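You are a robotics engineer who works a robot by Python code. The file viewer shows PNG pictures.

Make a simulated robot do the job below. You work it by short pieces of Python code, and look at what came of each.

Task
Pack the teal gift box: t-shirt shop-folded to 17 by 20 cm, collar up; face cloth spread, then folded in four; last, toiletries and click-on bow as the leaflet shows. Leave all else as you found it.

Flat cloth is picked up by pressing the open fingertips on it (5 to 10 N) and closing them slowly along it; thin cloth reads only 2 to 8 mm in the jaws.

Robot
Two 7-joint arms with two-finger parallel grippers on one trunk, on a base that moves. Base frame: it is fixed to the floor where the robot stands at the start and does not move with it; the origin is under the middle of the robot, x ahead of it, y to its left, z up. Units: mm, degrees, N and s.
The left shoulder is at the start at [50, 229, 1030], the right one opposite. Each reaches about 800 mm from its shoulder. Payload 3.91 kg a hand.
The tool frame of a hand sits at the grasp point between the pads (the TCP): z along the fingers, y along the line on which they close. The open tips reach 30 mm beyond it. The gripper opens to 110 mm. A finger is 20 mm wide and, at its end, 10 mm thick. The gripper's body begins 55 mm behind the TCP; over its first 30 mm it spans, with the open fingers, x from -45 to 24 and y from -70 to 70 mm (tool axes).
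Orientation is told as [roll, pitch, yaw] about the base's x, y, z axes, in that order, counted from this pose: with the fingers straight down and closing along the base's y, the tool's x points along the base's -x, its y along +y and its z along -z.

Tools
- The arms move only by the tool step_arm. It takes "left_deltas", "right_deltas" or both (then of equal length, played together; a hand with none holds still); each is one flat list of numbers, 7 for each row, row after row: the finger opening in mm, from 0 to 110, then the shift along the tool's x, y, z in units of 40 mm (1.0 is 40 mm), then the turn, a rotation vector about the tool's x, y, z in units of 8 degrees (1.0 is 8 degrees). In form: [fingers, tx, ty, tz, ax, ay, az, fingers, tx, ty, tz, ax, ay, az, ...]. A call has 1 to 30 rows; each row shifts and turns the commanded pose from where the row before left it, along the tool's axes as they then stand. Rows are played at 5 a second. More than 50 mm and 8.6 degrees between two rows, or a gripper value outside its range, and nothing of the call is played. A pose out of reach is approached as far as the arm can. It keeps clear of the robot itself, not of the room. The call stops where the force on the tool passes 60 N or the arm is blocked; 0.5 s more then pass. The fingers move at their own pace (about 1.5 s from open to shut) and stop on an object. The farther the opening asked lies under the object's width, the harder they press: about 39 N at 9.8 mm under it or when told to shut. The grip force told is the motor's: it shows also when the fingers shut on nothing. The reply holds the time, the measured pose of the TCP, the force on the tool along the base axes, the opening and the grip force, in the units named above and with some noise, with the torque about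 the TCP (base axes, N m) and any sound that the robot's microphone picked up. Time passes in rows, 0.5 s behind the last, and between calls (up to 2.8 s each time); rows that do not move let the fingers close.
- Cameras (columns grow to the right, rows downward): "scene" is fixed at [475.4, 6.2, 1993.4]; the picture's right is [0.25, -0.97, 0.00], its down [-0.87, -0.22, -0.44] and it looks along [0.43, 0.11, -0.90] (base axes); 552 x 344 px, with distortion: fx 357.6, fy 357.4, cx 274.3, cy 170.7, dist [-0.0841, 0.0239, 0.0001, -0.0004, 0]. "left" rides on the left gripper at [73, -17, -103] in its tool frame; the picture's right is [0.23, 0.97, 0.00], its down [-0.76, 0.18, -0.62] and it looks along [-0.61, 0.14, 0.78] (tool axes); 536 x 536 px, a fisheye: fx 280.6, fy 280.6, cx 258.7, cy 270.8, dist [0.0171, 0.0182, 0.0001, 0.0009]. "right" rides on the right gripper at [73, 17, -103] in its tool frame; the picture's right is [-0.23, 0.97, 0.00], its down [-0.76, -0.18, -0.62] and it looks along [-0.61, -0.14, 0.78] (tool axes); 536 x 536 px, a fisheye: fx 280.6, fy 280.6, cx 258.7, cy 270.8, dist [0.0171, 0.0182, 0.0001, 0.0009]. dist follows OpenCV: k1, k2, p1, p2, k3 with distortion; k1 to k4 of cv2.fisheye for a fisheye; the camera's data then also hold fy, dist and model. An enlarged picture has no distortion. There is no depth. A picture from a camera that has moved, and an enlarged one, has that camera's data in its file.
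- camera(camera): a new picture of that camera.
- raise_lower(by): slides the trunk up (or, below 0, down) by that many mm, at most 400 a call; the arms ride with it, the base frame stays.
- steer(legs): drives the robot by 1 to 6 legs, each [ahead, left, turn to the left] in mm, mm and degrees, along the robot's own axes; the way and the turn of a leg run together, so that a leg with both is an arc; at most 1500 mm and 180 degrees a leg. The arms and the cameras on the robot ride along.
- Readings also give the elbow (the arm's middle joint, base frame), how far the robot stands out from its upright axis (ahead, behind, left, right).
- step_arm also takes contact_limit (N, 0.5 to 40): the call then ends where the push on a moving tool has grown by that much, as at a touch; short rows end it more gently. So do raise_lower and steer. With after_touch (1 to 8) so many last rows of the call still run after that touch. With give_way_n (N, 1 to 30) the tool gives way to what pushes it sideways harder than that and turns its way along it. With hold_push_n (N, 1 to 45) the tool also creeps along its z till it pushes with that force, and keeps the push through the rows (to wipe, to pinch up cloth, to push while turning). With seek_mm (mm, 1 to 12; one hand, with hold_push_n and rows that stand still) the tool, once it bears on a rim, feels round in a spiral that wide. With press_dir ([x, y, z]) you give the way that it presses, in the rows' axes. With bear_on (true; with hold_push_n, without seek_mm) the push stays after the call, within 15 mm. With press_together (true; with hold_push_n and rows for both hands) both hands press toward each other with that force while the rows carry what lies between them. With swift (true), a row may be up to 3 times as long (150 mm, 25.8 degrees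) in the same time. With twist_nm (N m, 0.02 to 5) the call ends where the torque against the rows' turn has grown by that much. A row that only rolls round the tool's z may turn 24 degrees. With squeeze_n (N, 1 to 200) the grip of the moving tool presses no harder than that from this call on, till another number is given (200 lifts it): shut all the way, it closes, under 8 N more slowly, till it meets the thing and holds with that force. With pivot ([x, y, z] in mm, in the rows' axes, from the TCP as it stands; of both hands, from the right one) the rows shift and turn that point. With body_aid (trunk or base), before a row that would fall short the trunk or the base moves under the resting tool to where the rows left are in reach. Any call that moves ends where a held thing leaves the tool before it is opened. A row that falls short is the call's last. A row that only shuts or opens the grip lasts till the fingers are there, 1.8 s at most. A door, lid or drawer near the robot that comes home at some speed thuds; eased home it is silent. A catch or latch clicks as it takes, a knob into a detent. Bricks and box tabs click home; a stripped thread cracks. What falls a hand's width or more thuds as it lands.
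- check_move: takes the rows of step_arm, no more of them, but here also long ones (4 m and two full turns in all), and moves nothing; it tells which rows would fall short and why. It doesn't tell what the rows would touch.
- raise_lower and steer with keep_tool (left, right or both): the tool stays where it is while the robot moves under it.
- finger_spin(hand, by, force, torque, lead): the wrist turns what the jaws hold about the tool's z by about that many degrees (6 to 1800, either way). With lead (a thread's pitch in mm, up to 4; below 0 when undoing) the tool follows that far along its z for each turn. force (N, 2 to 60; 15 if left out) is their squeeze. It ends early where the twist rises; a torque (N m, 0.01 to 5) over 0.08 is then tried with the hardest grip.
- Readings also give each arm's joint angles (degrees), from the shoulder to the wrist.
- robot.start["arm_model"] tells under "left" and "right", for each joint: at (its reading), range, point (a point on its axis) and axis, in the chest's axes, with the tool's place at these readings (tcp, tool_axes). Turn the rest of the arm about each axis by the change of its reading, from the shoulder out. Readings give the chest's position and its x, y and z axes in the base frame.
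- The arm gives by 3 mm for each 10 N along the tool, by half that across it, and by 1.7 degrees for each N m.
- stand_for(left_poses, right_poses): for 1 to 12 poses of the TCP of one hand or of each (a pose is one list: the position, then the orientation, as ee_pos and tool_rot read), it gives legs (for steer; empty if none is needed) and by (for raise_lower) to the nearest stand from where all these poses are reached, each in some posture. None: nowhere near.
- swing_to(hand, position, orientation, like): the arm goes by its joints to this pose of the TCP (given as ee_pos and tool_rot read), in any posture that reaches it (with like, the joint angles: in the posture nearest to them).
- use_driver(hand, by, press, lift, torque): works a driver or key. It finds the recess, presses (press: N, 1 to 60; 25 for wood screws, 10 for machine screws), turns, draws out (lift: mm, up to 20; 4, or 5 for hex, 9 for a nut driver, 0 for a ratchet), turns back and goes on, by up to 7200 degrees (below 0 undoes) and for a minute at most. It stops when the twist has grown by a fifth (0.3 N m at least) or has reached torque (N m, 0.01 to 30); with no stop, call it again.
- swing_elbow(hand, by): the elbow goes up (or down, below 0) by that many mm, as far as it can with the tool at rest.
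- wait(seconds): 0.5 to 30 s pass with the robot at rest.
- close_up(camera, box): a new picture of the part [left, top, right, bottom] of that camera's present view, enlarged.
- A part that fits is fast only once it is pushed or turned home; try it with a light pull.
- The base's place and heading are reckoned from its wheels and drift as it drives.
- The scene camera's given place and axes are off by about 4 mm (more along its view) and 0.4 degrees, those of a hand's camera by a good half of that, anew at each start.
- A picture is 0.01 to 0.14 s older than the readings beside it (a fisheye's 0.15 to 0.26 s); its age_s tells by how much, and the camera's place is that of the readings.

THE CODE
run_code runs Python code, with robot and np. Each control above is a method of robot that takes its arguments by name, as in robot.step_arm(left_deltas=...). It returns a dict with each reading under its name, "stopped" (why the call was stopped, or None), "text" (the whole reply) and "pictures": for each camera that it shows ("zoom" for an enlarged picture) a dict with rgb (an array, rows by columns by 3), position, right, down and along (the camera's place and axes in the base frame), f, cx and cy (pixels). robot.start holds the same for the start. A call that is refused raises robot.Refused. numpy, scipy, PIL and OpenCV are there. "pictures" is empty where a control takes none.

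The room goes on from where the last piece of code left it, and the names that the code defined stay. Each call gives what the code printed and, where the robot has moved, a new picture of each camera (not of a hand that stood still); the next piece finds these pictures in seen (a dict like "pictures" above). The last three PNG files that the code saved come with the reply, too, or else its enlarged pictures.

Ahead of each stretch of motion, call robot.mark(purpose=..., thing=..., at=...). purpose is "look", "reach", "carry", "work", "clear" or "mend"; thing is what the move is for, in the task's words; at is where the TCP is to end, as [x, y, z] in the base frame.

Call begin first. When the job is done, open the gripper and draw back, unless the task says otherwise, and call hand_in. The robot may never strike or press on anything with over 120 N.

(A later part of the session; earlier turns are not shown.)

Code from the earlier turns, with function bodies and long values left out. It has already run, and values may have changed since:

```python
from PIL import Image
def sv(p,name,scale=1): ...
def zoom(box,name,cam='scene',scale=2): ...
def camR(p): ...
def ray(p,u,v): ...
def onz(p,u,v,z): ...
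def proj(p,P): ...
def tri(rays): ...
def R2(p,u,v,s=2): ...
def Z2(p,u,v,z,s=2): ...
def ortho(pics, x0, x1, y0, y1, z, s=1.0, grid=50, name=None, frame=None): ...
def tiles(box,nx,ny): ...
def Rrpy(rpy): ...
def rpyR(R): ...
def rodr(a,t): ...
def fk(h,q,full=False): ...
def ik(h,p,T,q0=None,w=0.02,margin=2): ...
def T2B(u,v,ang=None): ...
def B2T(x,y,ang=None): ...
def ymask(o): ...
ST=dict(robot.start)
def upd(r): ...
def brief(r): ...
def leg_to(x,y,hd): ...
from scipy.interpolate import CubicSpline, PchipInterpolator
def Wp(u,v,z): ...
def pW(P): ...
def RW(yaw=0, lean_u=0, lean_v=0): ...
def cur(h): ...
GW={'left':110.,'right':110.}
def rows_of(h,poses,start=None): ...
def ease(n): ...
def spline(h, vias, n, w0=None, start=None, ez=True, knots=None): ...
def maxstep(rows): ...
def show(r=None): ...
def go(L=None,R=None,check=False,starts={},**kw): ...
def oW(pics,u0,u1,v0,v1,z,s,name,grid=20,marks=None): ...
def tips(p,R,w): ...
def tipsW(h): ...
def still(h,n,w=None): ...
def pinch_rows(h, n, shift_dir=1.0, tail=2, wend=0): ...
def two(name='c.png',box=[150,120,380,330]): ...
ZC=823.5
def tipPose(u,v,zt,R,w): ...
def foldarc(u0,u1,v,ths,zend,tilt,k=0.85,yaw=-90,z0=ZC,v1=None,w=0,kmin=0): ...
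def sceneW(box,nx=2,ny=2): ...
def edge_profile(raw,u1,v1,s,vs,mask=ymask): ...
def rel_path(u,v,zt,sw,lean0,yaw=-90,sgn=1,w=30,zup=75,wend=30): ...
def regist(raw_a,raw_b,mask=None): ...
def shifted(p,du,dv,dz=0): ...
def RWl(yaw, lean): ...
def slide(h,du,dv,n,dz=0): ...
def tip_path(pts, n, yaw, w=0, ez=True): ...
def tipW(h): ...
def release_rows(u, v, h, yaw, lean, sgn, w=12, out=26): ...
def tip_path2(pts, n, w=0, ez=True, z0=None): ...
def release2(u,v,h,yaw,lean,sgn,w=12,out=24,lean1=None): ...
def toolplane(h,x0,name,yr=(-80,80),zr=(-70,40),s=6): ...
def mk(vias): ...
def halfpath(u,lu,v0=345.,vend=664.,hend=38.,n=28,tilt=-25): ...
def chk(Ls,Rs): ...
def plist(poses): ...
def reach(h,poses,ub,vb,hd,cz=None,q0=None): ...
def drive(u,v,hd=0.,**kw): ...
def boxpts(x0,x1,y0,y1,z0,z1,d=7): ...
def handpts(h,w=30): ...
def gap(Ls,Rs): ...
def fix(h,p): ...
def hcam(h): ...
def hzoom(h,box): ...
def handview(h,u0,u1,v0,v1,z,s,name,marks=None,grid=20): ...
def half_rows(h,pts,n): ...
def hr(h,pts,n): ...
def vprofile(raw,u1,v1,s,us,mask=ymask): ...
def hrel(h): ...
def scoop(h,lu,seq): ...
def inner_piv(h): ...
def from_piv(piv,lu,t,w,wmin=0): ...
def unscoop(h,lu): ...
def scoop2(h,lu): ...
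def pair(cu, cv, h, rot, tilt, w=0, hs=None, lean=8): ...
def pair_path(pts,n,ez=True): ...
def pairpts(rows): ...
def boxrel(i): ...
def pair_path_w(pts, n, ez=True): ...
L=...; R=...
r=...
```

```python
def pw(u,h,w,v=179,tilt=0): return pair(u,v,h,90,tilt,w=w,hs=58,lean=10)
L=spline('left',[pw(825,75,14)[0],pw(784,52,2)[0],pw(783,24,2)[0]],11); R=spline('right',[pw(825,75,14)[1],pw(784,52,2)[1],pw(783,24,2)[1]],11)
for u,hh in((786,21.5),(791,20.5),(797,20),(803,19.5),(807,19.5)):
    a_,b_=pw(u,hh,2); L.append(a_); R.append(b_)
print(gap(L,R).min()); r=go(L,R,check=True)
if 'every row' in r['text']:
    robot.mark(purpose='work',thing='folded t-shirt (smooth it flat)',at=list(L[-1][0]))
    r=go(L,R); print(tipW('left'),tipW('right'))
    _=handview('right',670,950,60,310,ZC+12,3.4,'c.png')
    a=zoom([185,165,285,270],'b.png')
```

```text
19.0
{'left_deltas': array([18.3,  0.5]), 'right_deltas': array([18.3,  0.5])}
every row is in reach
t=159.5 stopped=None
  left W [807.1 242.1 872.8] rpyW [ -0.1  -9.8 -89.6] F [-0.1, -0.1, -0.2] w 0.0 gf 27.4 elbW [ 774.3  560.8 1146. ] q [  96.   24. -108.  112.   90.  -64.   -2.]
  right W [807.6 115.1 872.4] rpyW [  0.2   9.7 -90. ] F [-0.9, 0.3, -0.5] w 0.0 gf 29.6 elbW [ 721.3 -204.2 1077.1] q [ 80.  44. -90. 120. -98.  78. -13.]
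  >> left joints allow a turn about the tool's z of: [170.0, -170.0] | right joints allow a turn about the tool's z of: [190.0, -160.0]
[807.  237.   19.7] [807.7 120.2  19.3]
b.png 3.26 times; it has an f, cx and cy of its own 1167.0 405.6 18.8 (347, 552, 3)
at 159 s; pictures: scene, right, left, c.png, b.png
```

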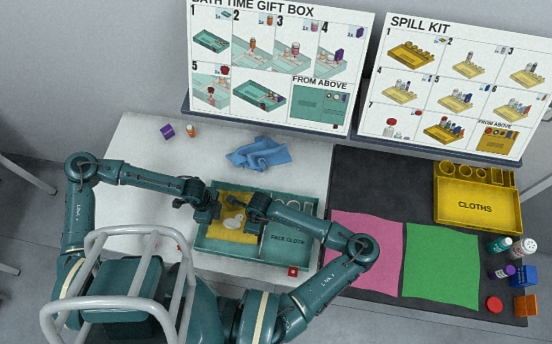

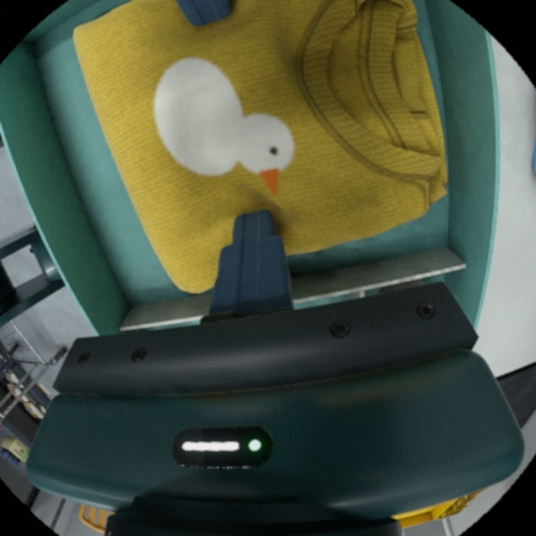

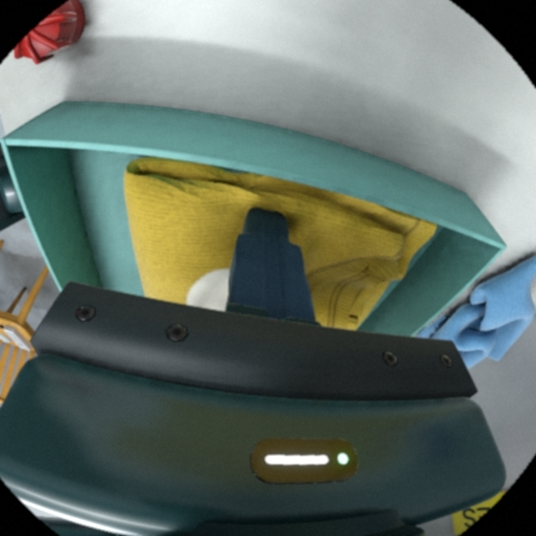

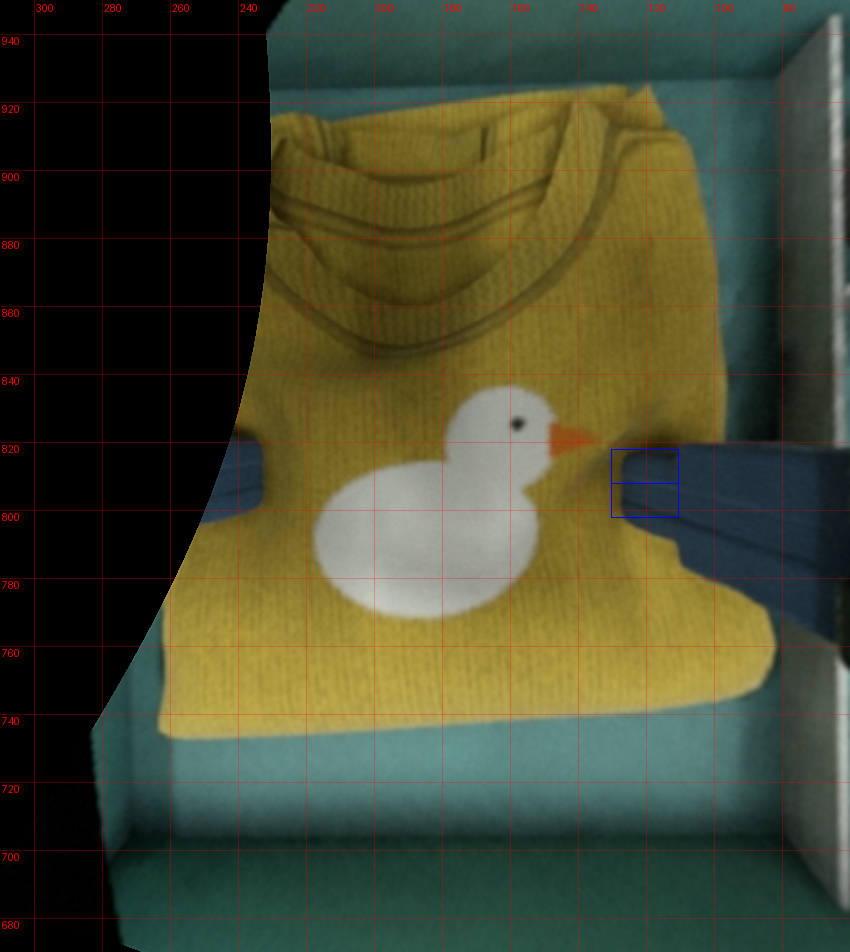

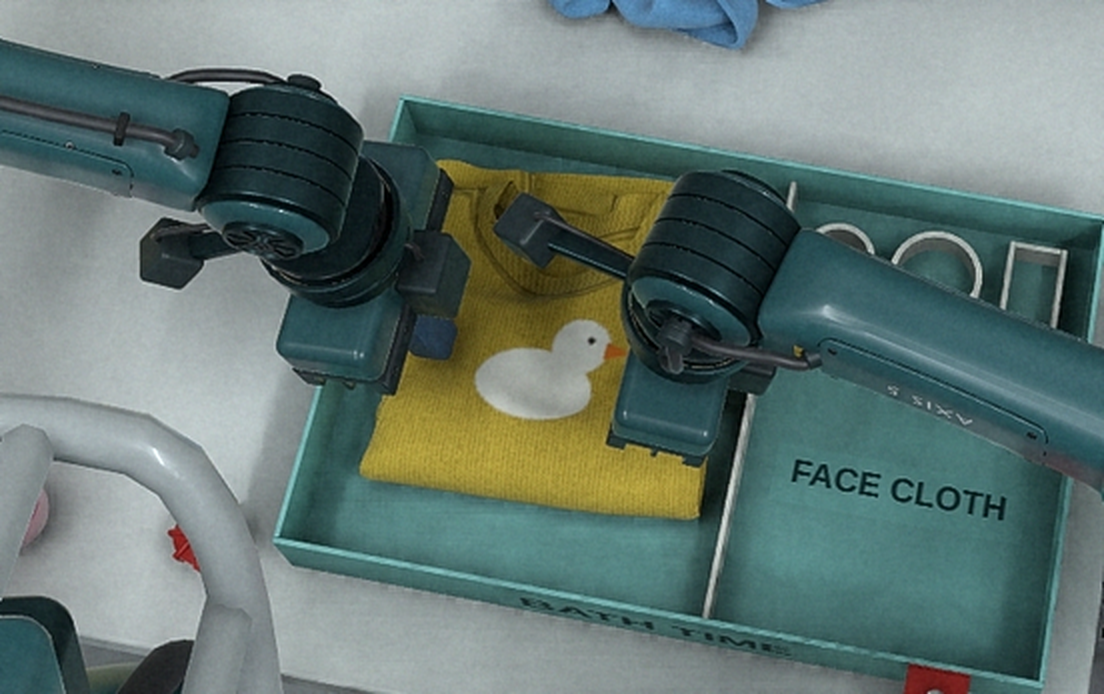

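```python
r=go(still('left',6),still('right',6),hold_push_n=5); print(tipW('left'),tipW('right'))
def iron(h,du,wmax,n1,n2,sgn):
    # slide by du along tool y, then open with the finger on side sgn at rest
    p,R=cur(h); w0=GW[h]; out=[(p+R[:,1]*du*s,R,w0) for s in ease(n1)] if n1 else []
    p=p+R[:,1]*du
    for s in ease(n2):
        w=w0+(wmax-w0)*s; out.append((p-sgn*R[:,1]*(w-w0)/2,R,w))
    return out
L=iron('left',-14,54,4,9,1); R=iron('right',-16,54,4,9,1)
r=go(L,R); print(tipW('left'),tipW('right'))
_=handview('right',670,950,60,310,ZC+12,3.4,'c.png')
a=zoom([185,165,285,270],'b.png')
```

```text
t=161.1 stopped=None
  left W [806.8 240.4 864.9] rpyW [  0.   -9.8 -89.8] F [-0.3, 0.9, 4.0] w 0.0 gf 27.2 elbW [ 776.   558.7 1140.9] q [  95.   23. -109.  112.   89.  -63.   -2.]
  right W [807.  117.1 864.4] rpyW [  0.2   9.6 -90. ] F [-0.6, -1.2, 3.5] w 0.0 gf 29.7 elbW [ 722.7 -202.4 1073.1] q [  79.   43.  -91.  120. -100.   77.  -13.]
  >> left joints allow a turn about the tool's z of: [170.0, -170.0] | right joints allow a turn about the tool's z of: [190.0, -160.0]
[806.9 235.3  11.8] [807.1 122.1  11.3]
t=164.1 stopped=None
  left W [768.4 240.2 865.4] rpyW [  0.1 -10.1 -89.6] F [1.8, 0.4, 3.2] w 54.1 gf 0.0 elbW [ 775.4  560.9 1141.9] q [  96.   24. -109.  120.   85.  -63.    6.]
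  right W [766.2 117.  864.6] rpyW [  0.2  10.  -90.1] F [1.8, 0.2, 3.7] w 53.1 gf 0.0 elbW [ 714.  -211.7 1070. ] q [  78.   46.  -91.  129. -102.   78.   -6.]
  >> left joints allow a turn about the tool's z of: [170.0, -170.0] | right joints allow a turn about the tool's z of: [180.0, -160.0]
[768.5 234.9  12.4] [766.3 122.2  11.6]
b.png 3.26 times; it has an f, cx and cy of its own 1167.0 405.6 18.8 (347, 552, 3)
at 164 s; pictures: scene, right, left, c.png, b.png
```

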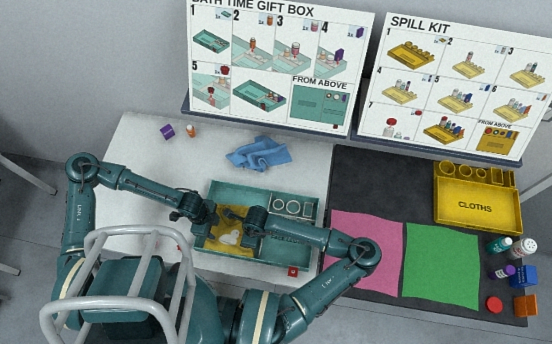

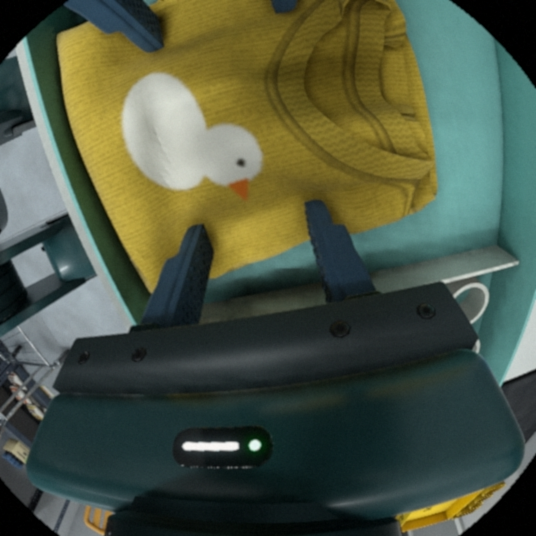

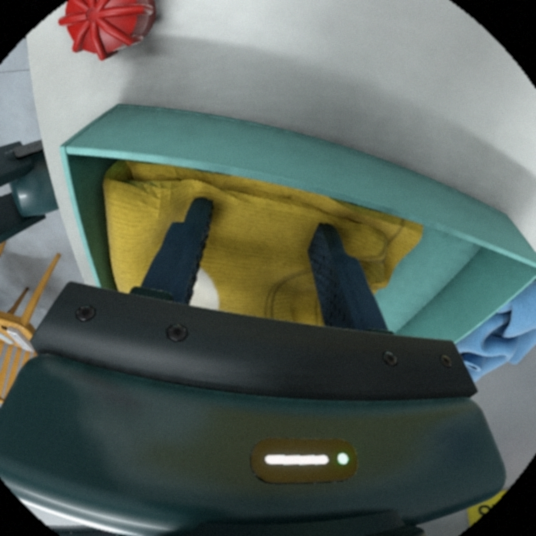

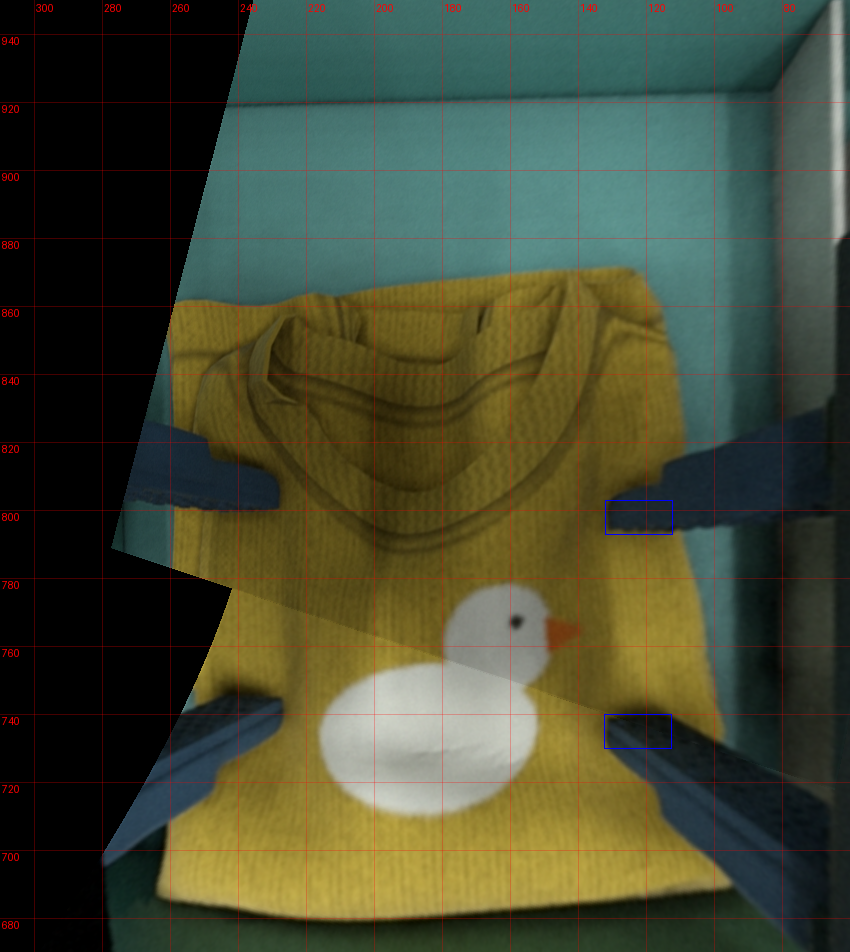

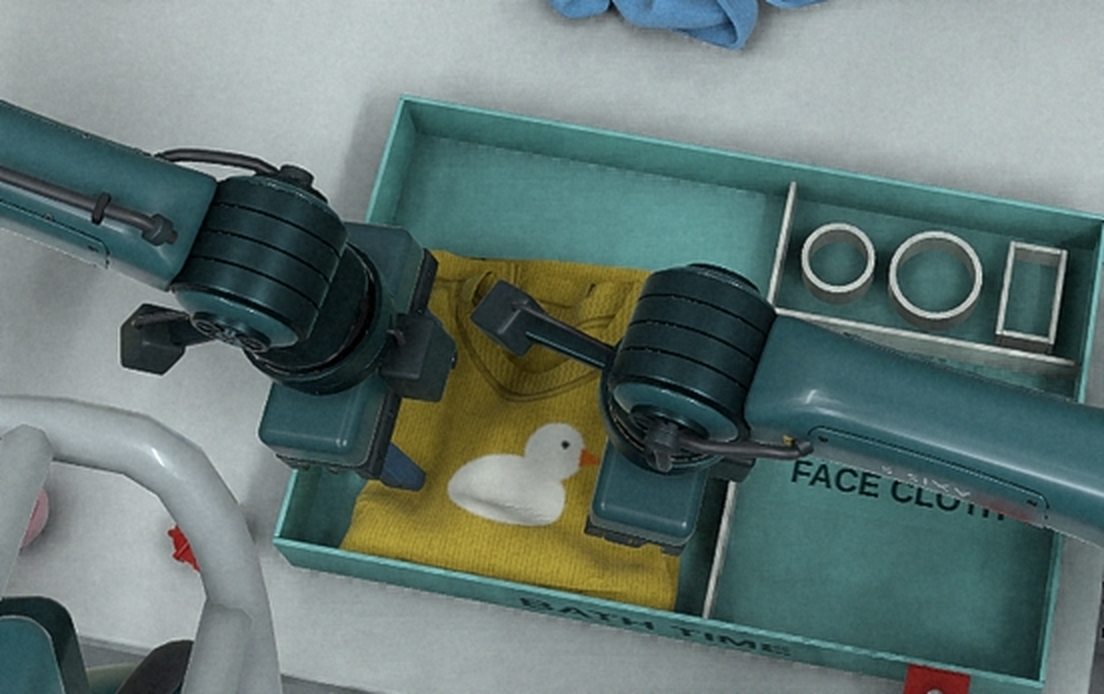

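```python
def loadpos(h):
    F=np.array(ST[h+'_ft_force'],float); M=np.array(ST[h+'_moment'],float)*1000; p,R=cur(h); f=R.T@F; m=R.T@M
    # contact at (x,y,30) in tool axes: m_x = y*fz - 30*fy
    return np.round(f,1),np.round(m,0),round(float((m[0]+30*f[1])/f[2]),1)
print(loadpos('left'),loadpos('right'))
robot.mark(purpose='mend',thing='folded t-shirt (slide to the middle, stretch to length)',at=list(Wp(795,240,865)))
r=go(slide('left',26,0,6),slide('right',25,0,6)); print(loadpos('left'),loadpos('right'))
_=handview('right',670,950,60,310,ZC+12,3.4,'c.png')
_=handview('left',670,950,60,310,ZC+12,3.4,'a.png')
a=zoom([185,165,285,270],'b.png')
```

```text
(array([-0.3,  1.8, -3.2]), array([-42.,  17.,  -3.]), -3.9) (array([ 0.7,  1.8, -3.6]), array([-89.,  55.,  25.]), 9.5)
t=165.6 stopped=None
  left W [792.5 240.2 865.5] rpyW [ -0.3 -10.2 -89.6] F [-2.1, 0.4, 2.9] w 54.5 gf 0.1 elbW [ 775.2  560.9 1138.8] q [  95.   24. -108.  114.   88.  -63.    1.]
  right W [789.4 117.1 864.3] rpyW [ -0.4   9.9 -90. ] F [-2.9, -0.4, 3.9] w 53.8 gf 0.3 elbW [ 718.4 -207.2 1070.1] q [  78.   44.  -91.  123. -100.   78.  -11.]
  >> left joints allow a turn about the tool's z of: [170.0, -170.0] | right joints allow a turn about the tool's z of: [180.0, -160.0]
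(array([ 0. , -2.1, -2.9]), array([  1., -70., -20.]), 20.8) (array([ 0.5, -2.9, -3.9]), array([-9., 40., 39.]), 25.3)
b.png 3.26 times; it has an f, cx and cy of its own 1167.0 405.6 18.8 (347, 552, 3)
at 166 s; pictures: scene, right, left, c.png, a.png, b.png
```

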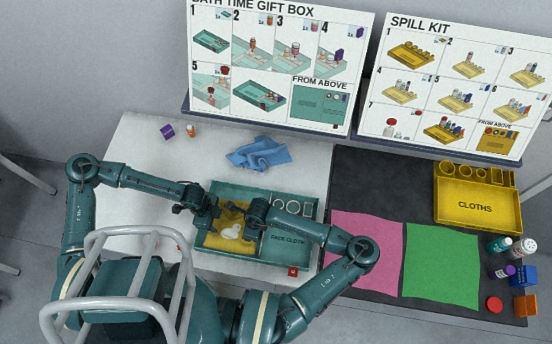

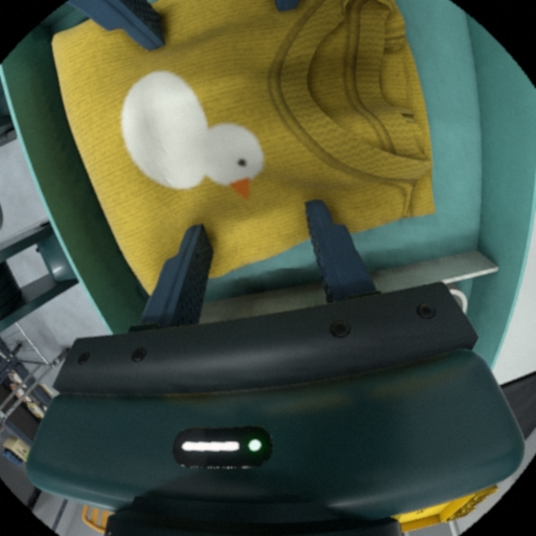

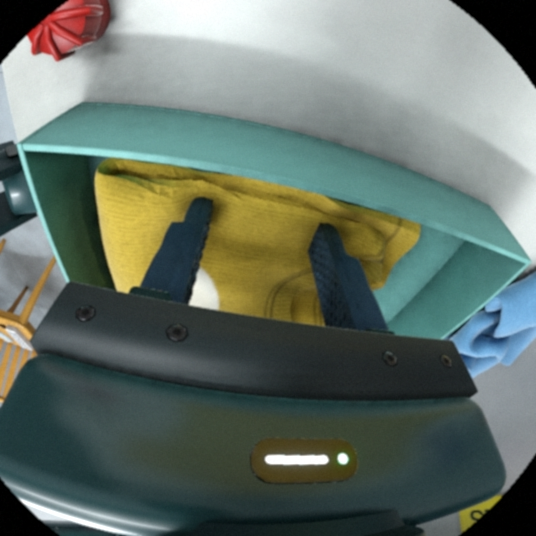

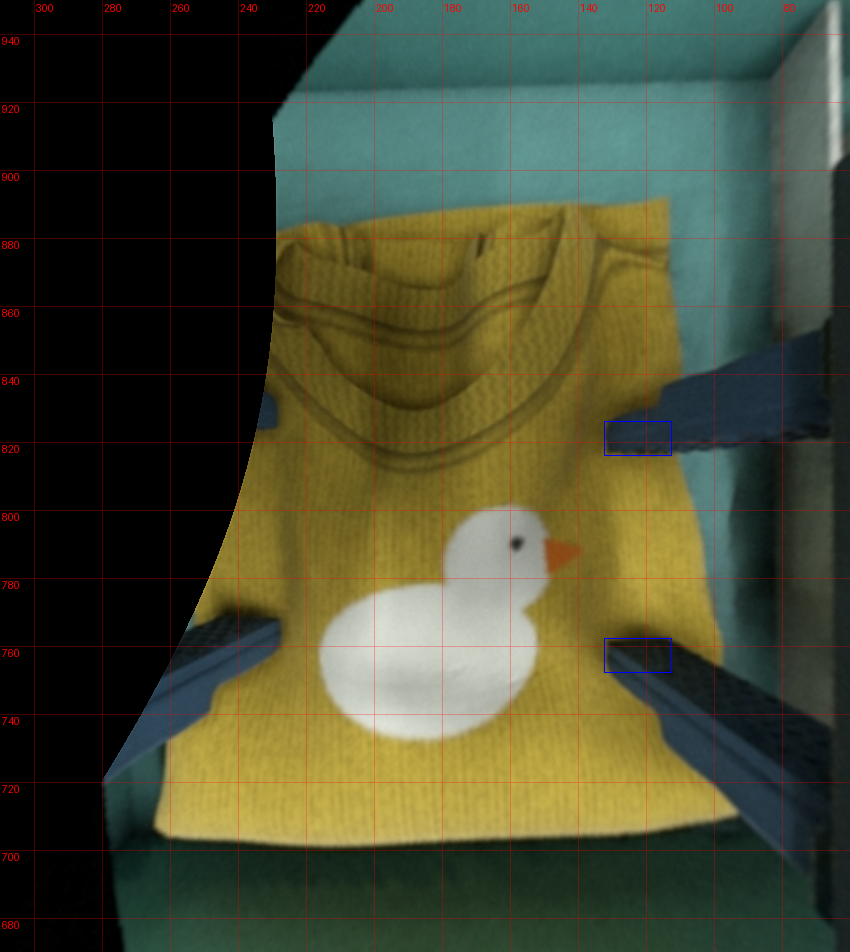

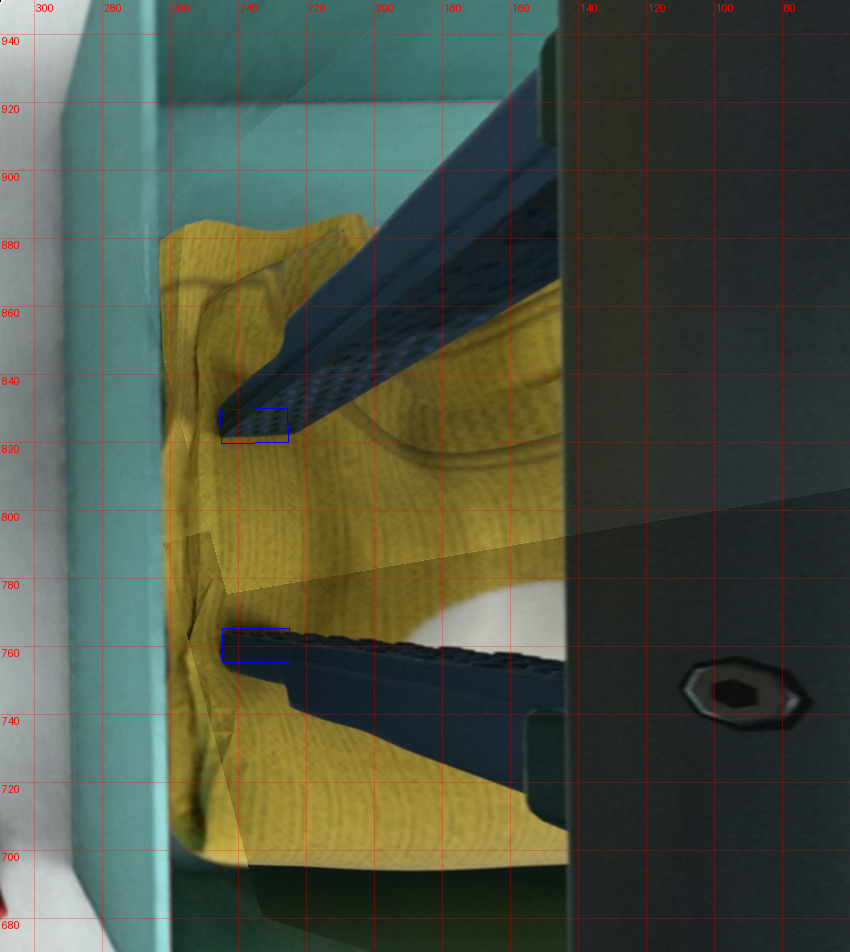

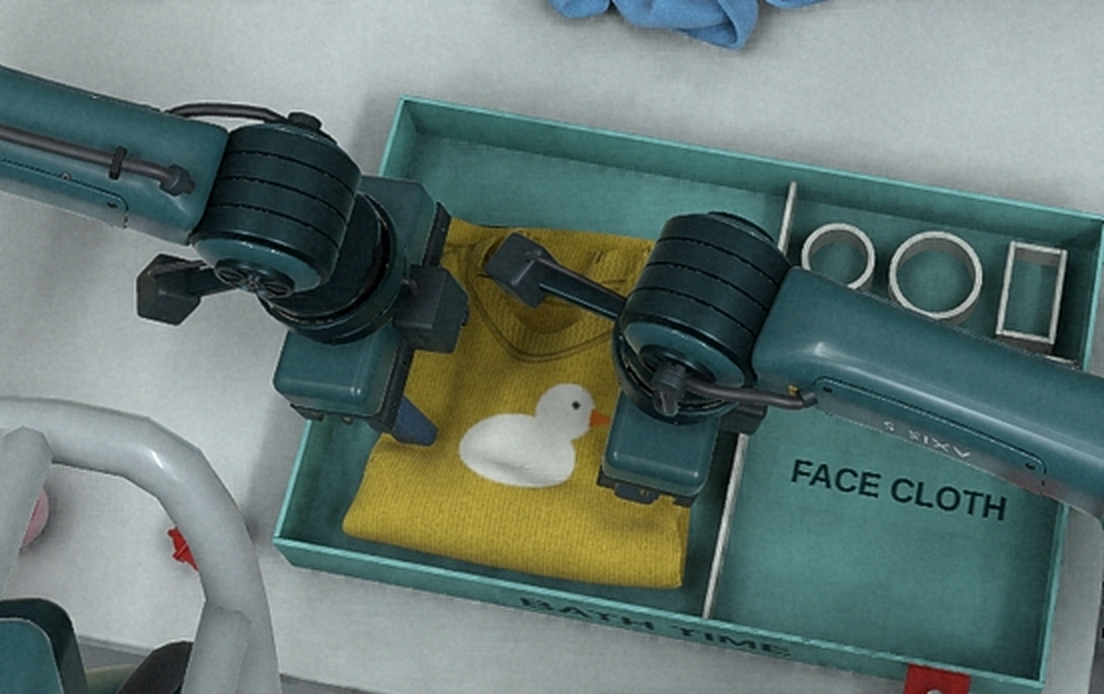

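```python
L=slide('left',-12,0,3); R=slide('right',-12,0,3)
def pw2(i,u,v,h,w,tilt=0,lean=10): return pair(u,v+(-1 if i==0 else 1)*50,h,90,tilt,w=w,hs=50,lean=lean)[i]
L+=spline('left',[pw2(0,785,237,42,52),pw2(0,846,242,50,34)],9,start=L[-1][:2]); R+=spline('right',[pw2(1,782,121,42,52),pw2(1,850,123,50,32)],9,start=R[-1][:2])
print(gap(L,R).min()); r=go(L,R,check=True)
if 'every row' in r['text']:
    r=go(L,R); print(tipW('left'),tipW('right'))
    _=handview('left',780,940,150,310,ZC+15,5,'a.png',grid=10)
    _=handview('right',680,940,70,290,ZC+15,4,'b.png',grid=10)
    two(box=[120,60,420,330])
```

```text
17.0
{'left_deltas': array([14.3,  0.2]), 'right_deltas': array([15.7,  0.2])}
every row is in reach
t=168.7 stopped=None
  left W [846.3 246.5 902.1] rpyW [  0.3  -9.7 -90.2] F [-0.3, 0.1, -0.5] w 33.7 gf 0.1 elbW [ 772.3  563.1 1153. ] q [  98.   24. -104.  105.   95.  -68.  -11.]
  right W [850.9 117.8 901.9] rpyW [  0.4  10.  -90. ] F [-0.6, 0.4, -0.8] w 31.7 gf 0.0 elbW [ 733.1 -192.2 1091.1] q [ 83.  41. -88. 112. -93.  80. -19.]
  >> left joints allow a turn about the tool's z of: [160.0, -210.0] | right joints allow a turn about the tool's z of: [190.0, -150.0]
[846.4 241.5  49. ] [851.1 123.   48.9]
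at 169 s; pictures: scene, right, left, a.png, b.png, c.png
```

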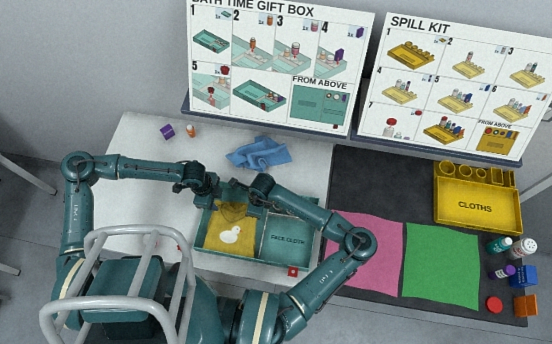

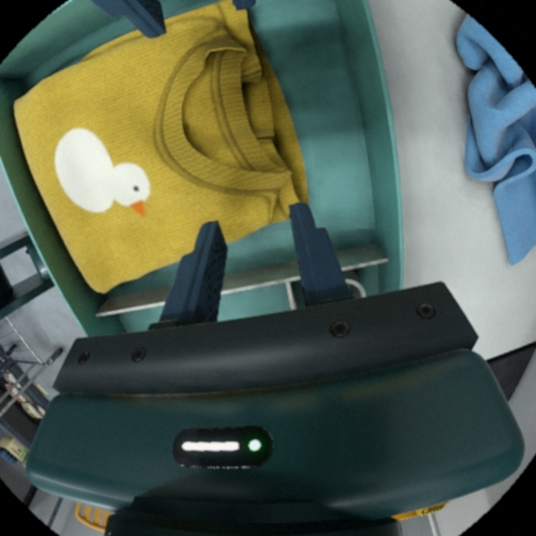

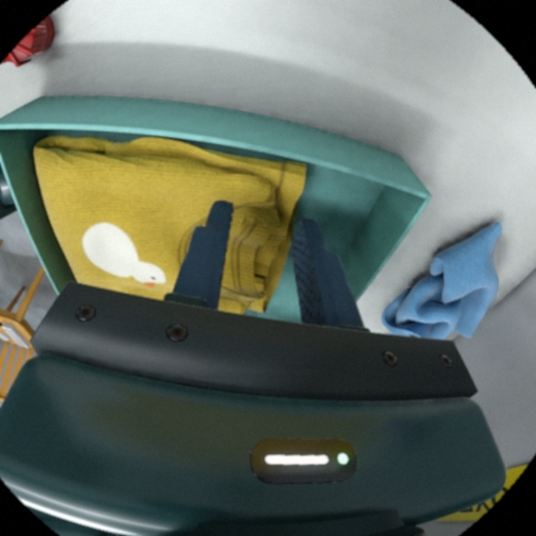

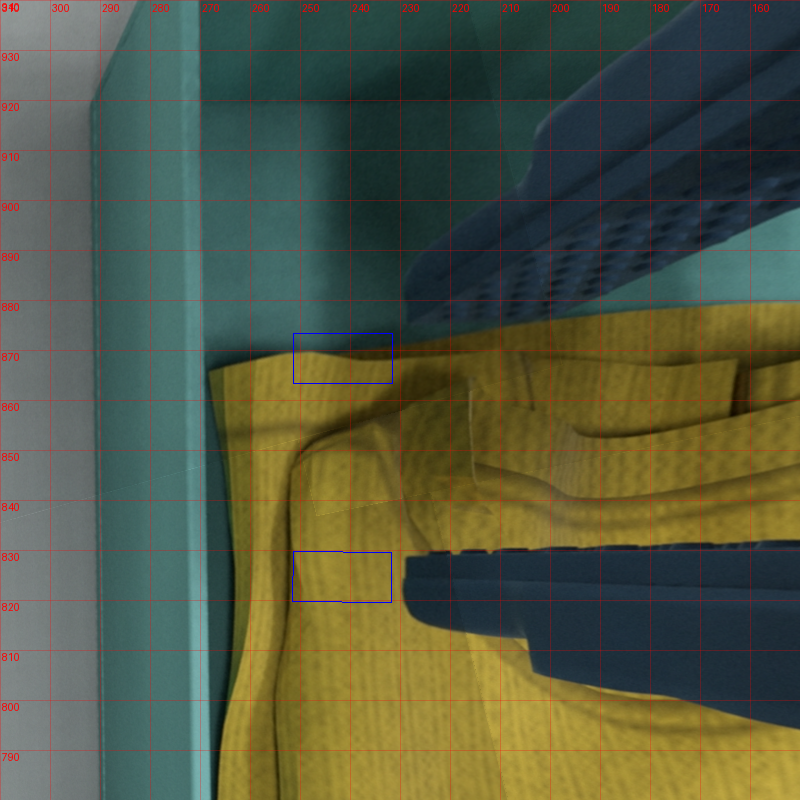

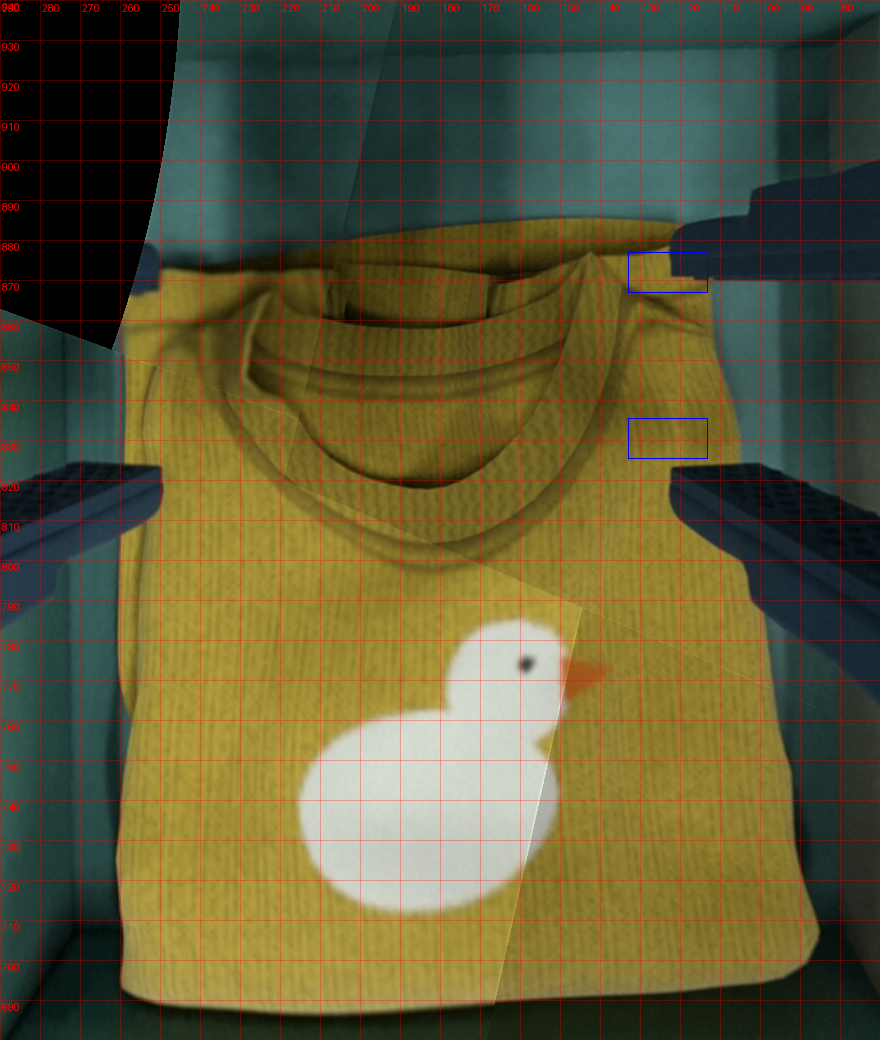

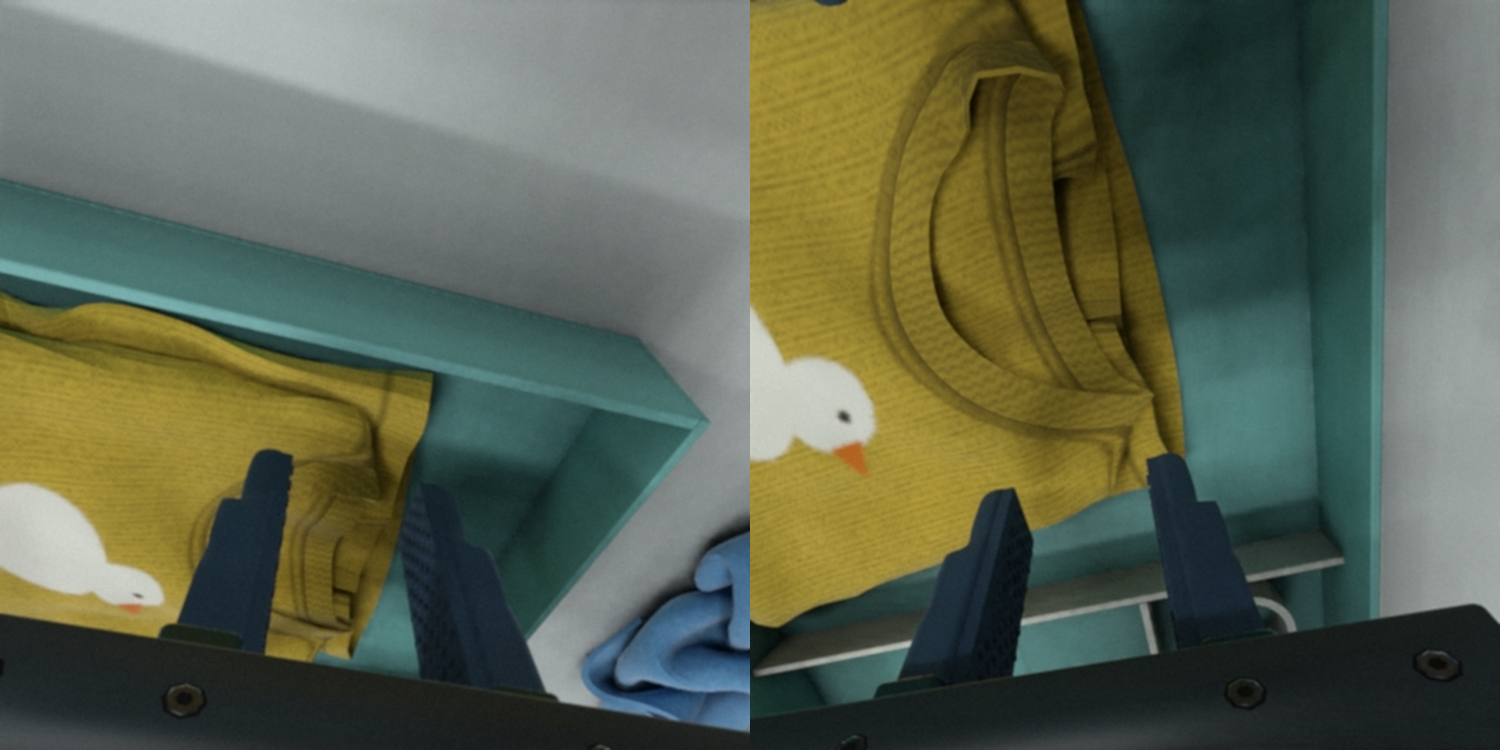

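```python
print(tipW('left'), tipW('right'), GW)
print(ST.keys())
```

```text
[846.4 241.5  49. ] [851.1 123.   48.9] {'left': np.float64(34.0), 'right': np.float64(32.0)}
dict_keys(['stopped', 'text', 'time_s', 'left_ee_pos', 'left_tool_rot', 'left_ft_force', 'left_moment', 'left_gripper_width', 'left_finger_force', 'left_joint angles', 'left_elbow', 'right_ee_pos', 'right_tool_rot', 'right_ft_force', 'right_moment', 'right_gripper_width', 'right_finger_force', 'right_joint angles', 'right_elbow', 'trunk travel left (down, up)', 'robot x, y, heading', 'stands out', 'chest position', 'chest axes', 'pictures', 'arm_model', "left joints allow a turn about the tool's z of", "right joints allow a turn about the tool's z of", 'left_mean force', 'right_mean force'])
at 169 s; pictures: none, as the robot has not moved
```

```python
two('c.png',[120,90,420,390])
a,p=handview('left',680,940,150,300,ZC+22,4,'l.png')
b,p=handview('right',680,940,50,220,ZC+22,4,'r.png')
```

```text
at 169 s; pictures: c.png, l.png, r.png
```

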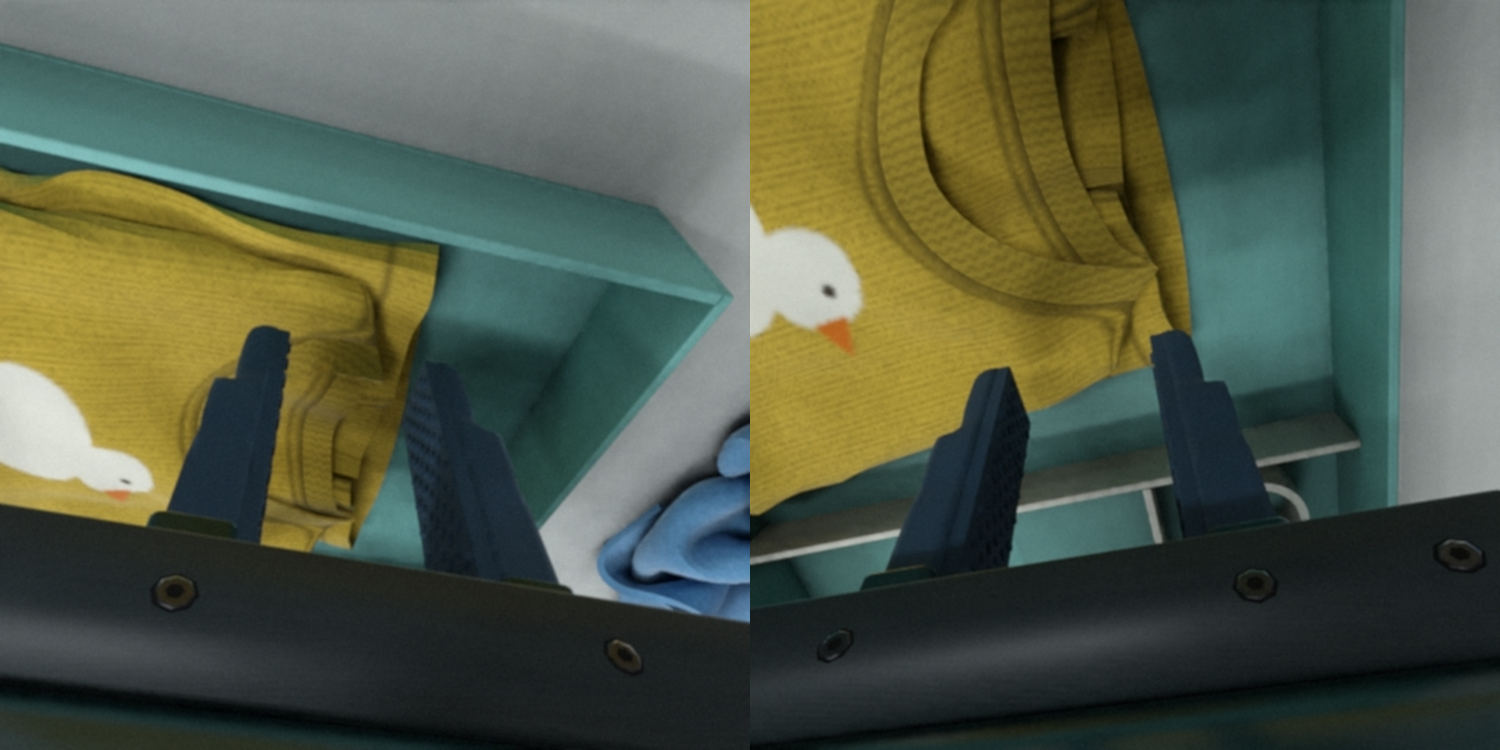

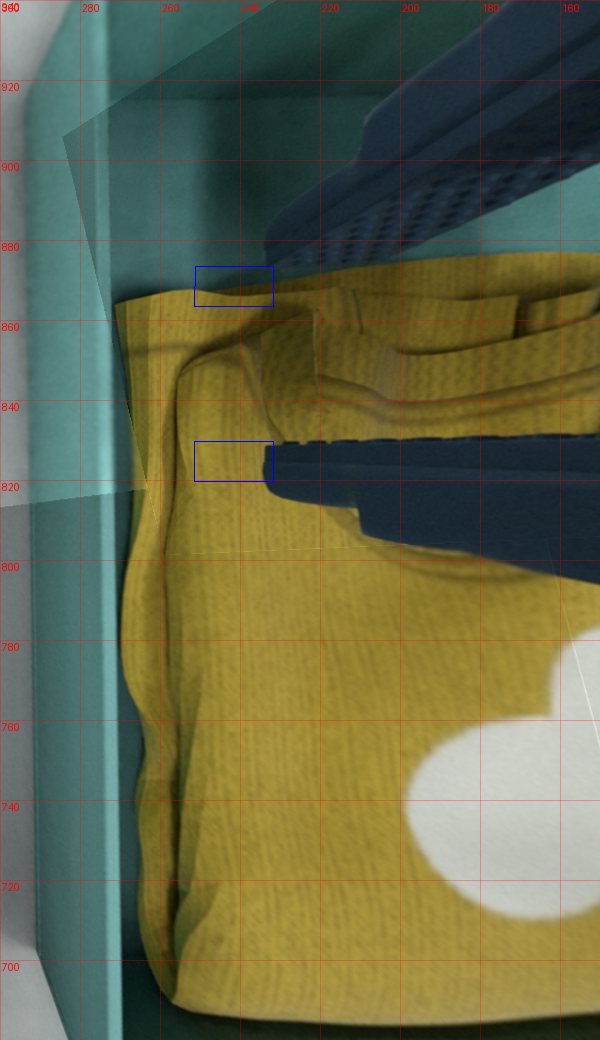

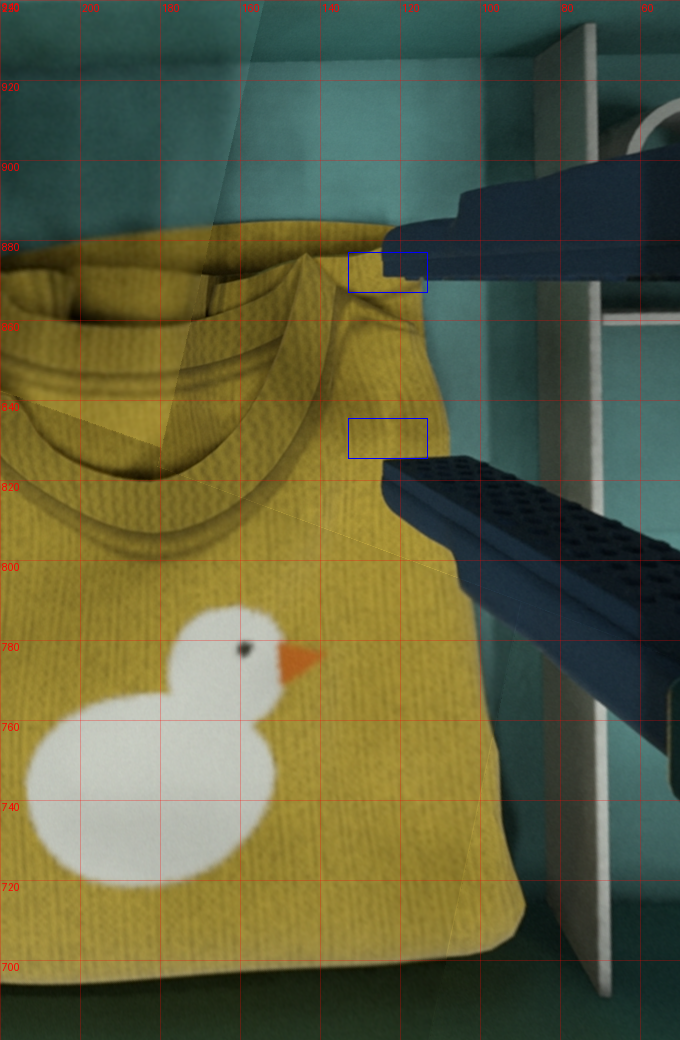

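```python
p=robot.camera(camera='scene')['pictures']['scene']
sv(np.array(Image.fromarray(p['rgb']).resize((1104,688),Image.LANCZOS)),'s.png')
hl=robot.camera(camera='left')['pictures']['left']['rgb']; hr=robot.camera(camera='right')['pictures']['right']['rgb']
sv(np.hstack([hl,hr]),'h.png')
```

```text
at 169 s; pictures: s.png, h.png
```

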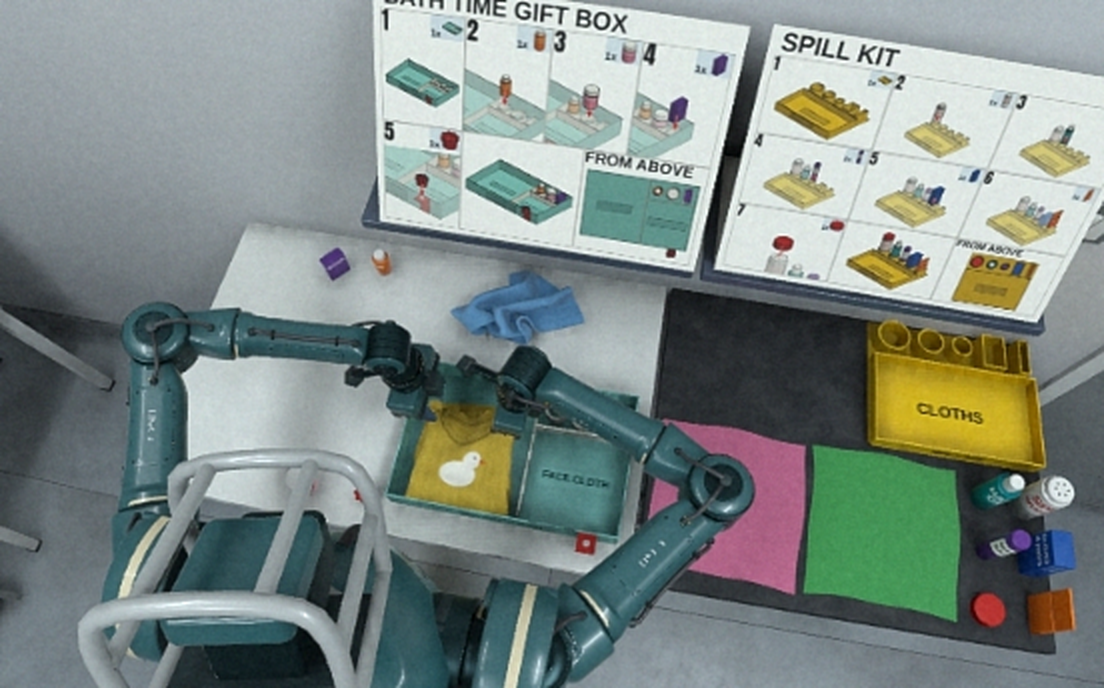

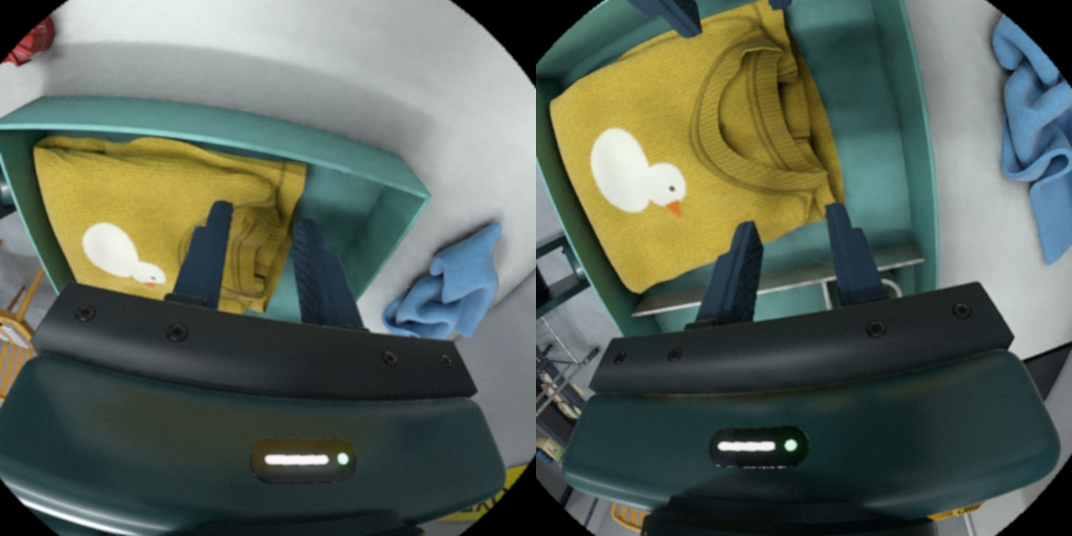

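```python
robot.mark(purpose='mend',thing='t-shirt shoulders, to stretch the fold to 20 cm',at=[float(x) for x in Wp(848,182,ZC+42)])
print(ST['left_ft_force'],ST['right_ft_force'])
Ls=spline('left',[pw2(0,846.4,241.5,21,34)],4); Rs=spline('right',[pw2(1,851.5,123,21,32)],4)
Ls+=[pw2(0,846.4,241.5,h,34) for h in (18.5,16.5,15,15,15)]; Rs+=[pw2(1,851.5,123,h,32) for h in (18.5,16.5,15,15,15)]
print(gap(Ls,Rs))
r=go(Ls,Rs)
print(tipW('left'),tipW('right'))
two('c.png',[150,130,370,330])
```

```text
[-0.3, 0.1, -0.5] [-0.6, 0.4, -0.8]
[22. 23. 23. 23. 23. 23. 23. 23. 23.]
t=170.6 stopped=None
  left W [846.8 246.9 867.6] rpyW [ -0.2  -9.8 -90.1] F [-0.2, -0.3, 0.0] w 33.7 gf 0.1 elbW [ 775.1  559.9 1136.9] q [  95.   23. -107.  104.   93.  -64.  -11.]
  right W [851.2 118.3 868.5] rpyW [ -0.1   9.9 -90. ] F [-0.8, 0.4, -0.3] w 31.7 gf 0.1 elbW [ 732.4 -190.1 1075. ] q [ 80.  40. -89. 110. -96.  78. -20.]
  >> left joints allow a turn about the tool's z of: [160.0, -180.0] | right joints allow a turn about the tool's z of: [190.0, -150.0]
[846.7 241.8  14.5] [851.1 123.4  15.4]
at 171 s; pictures: scene, right, left, c.png
```

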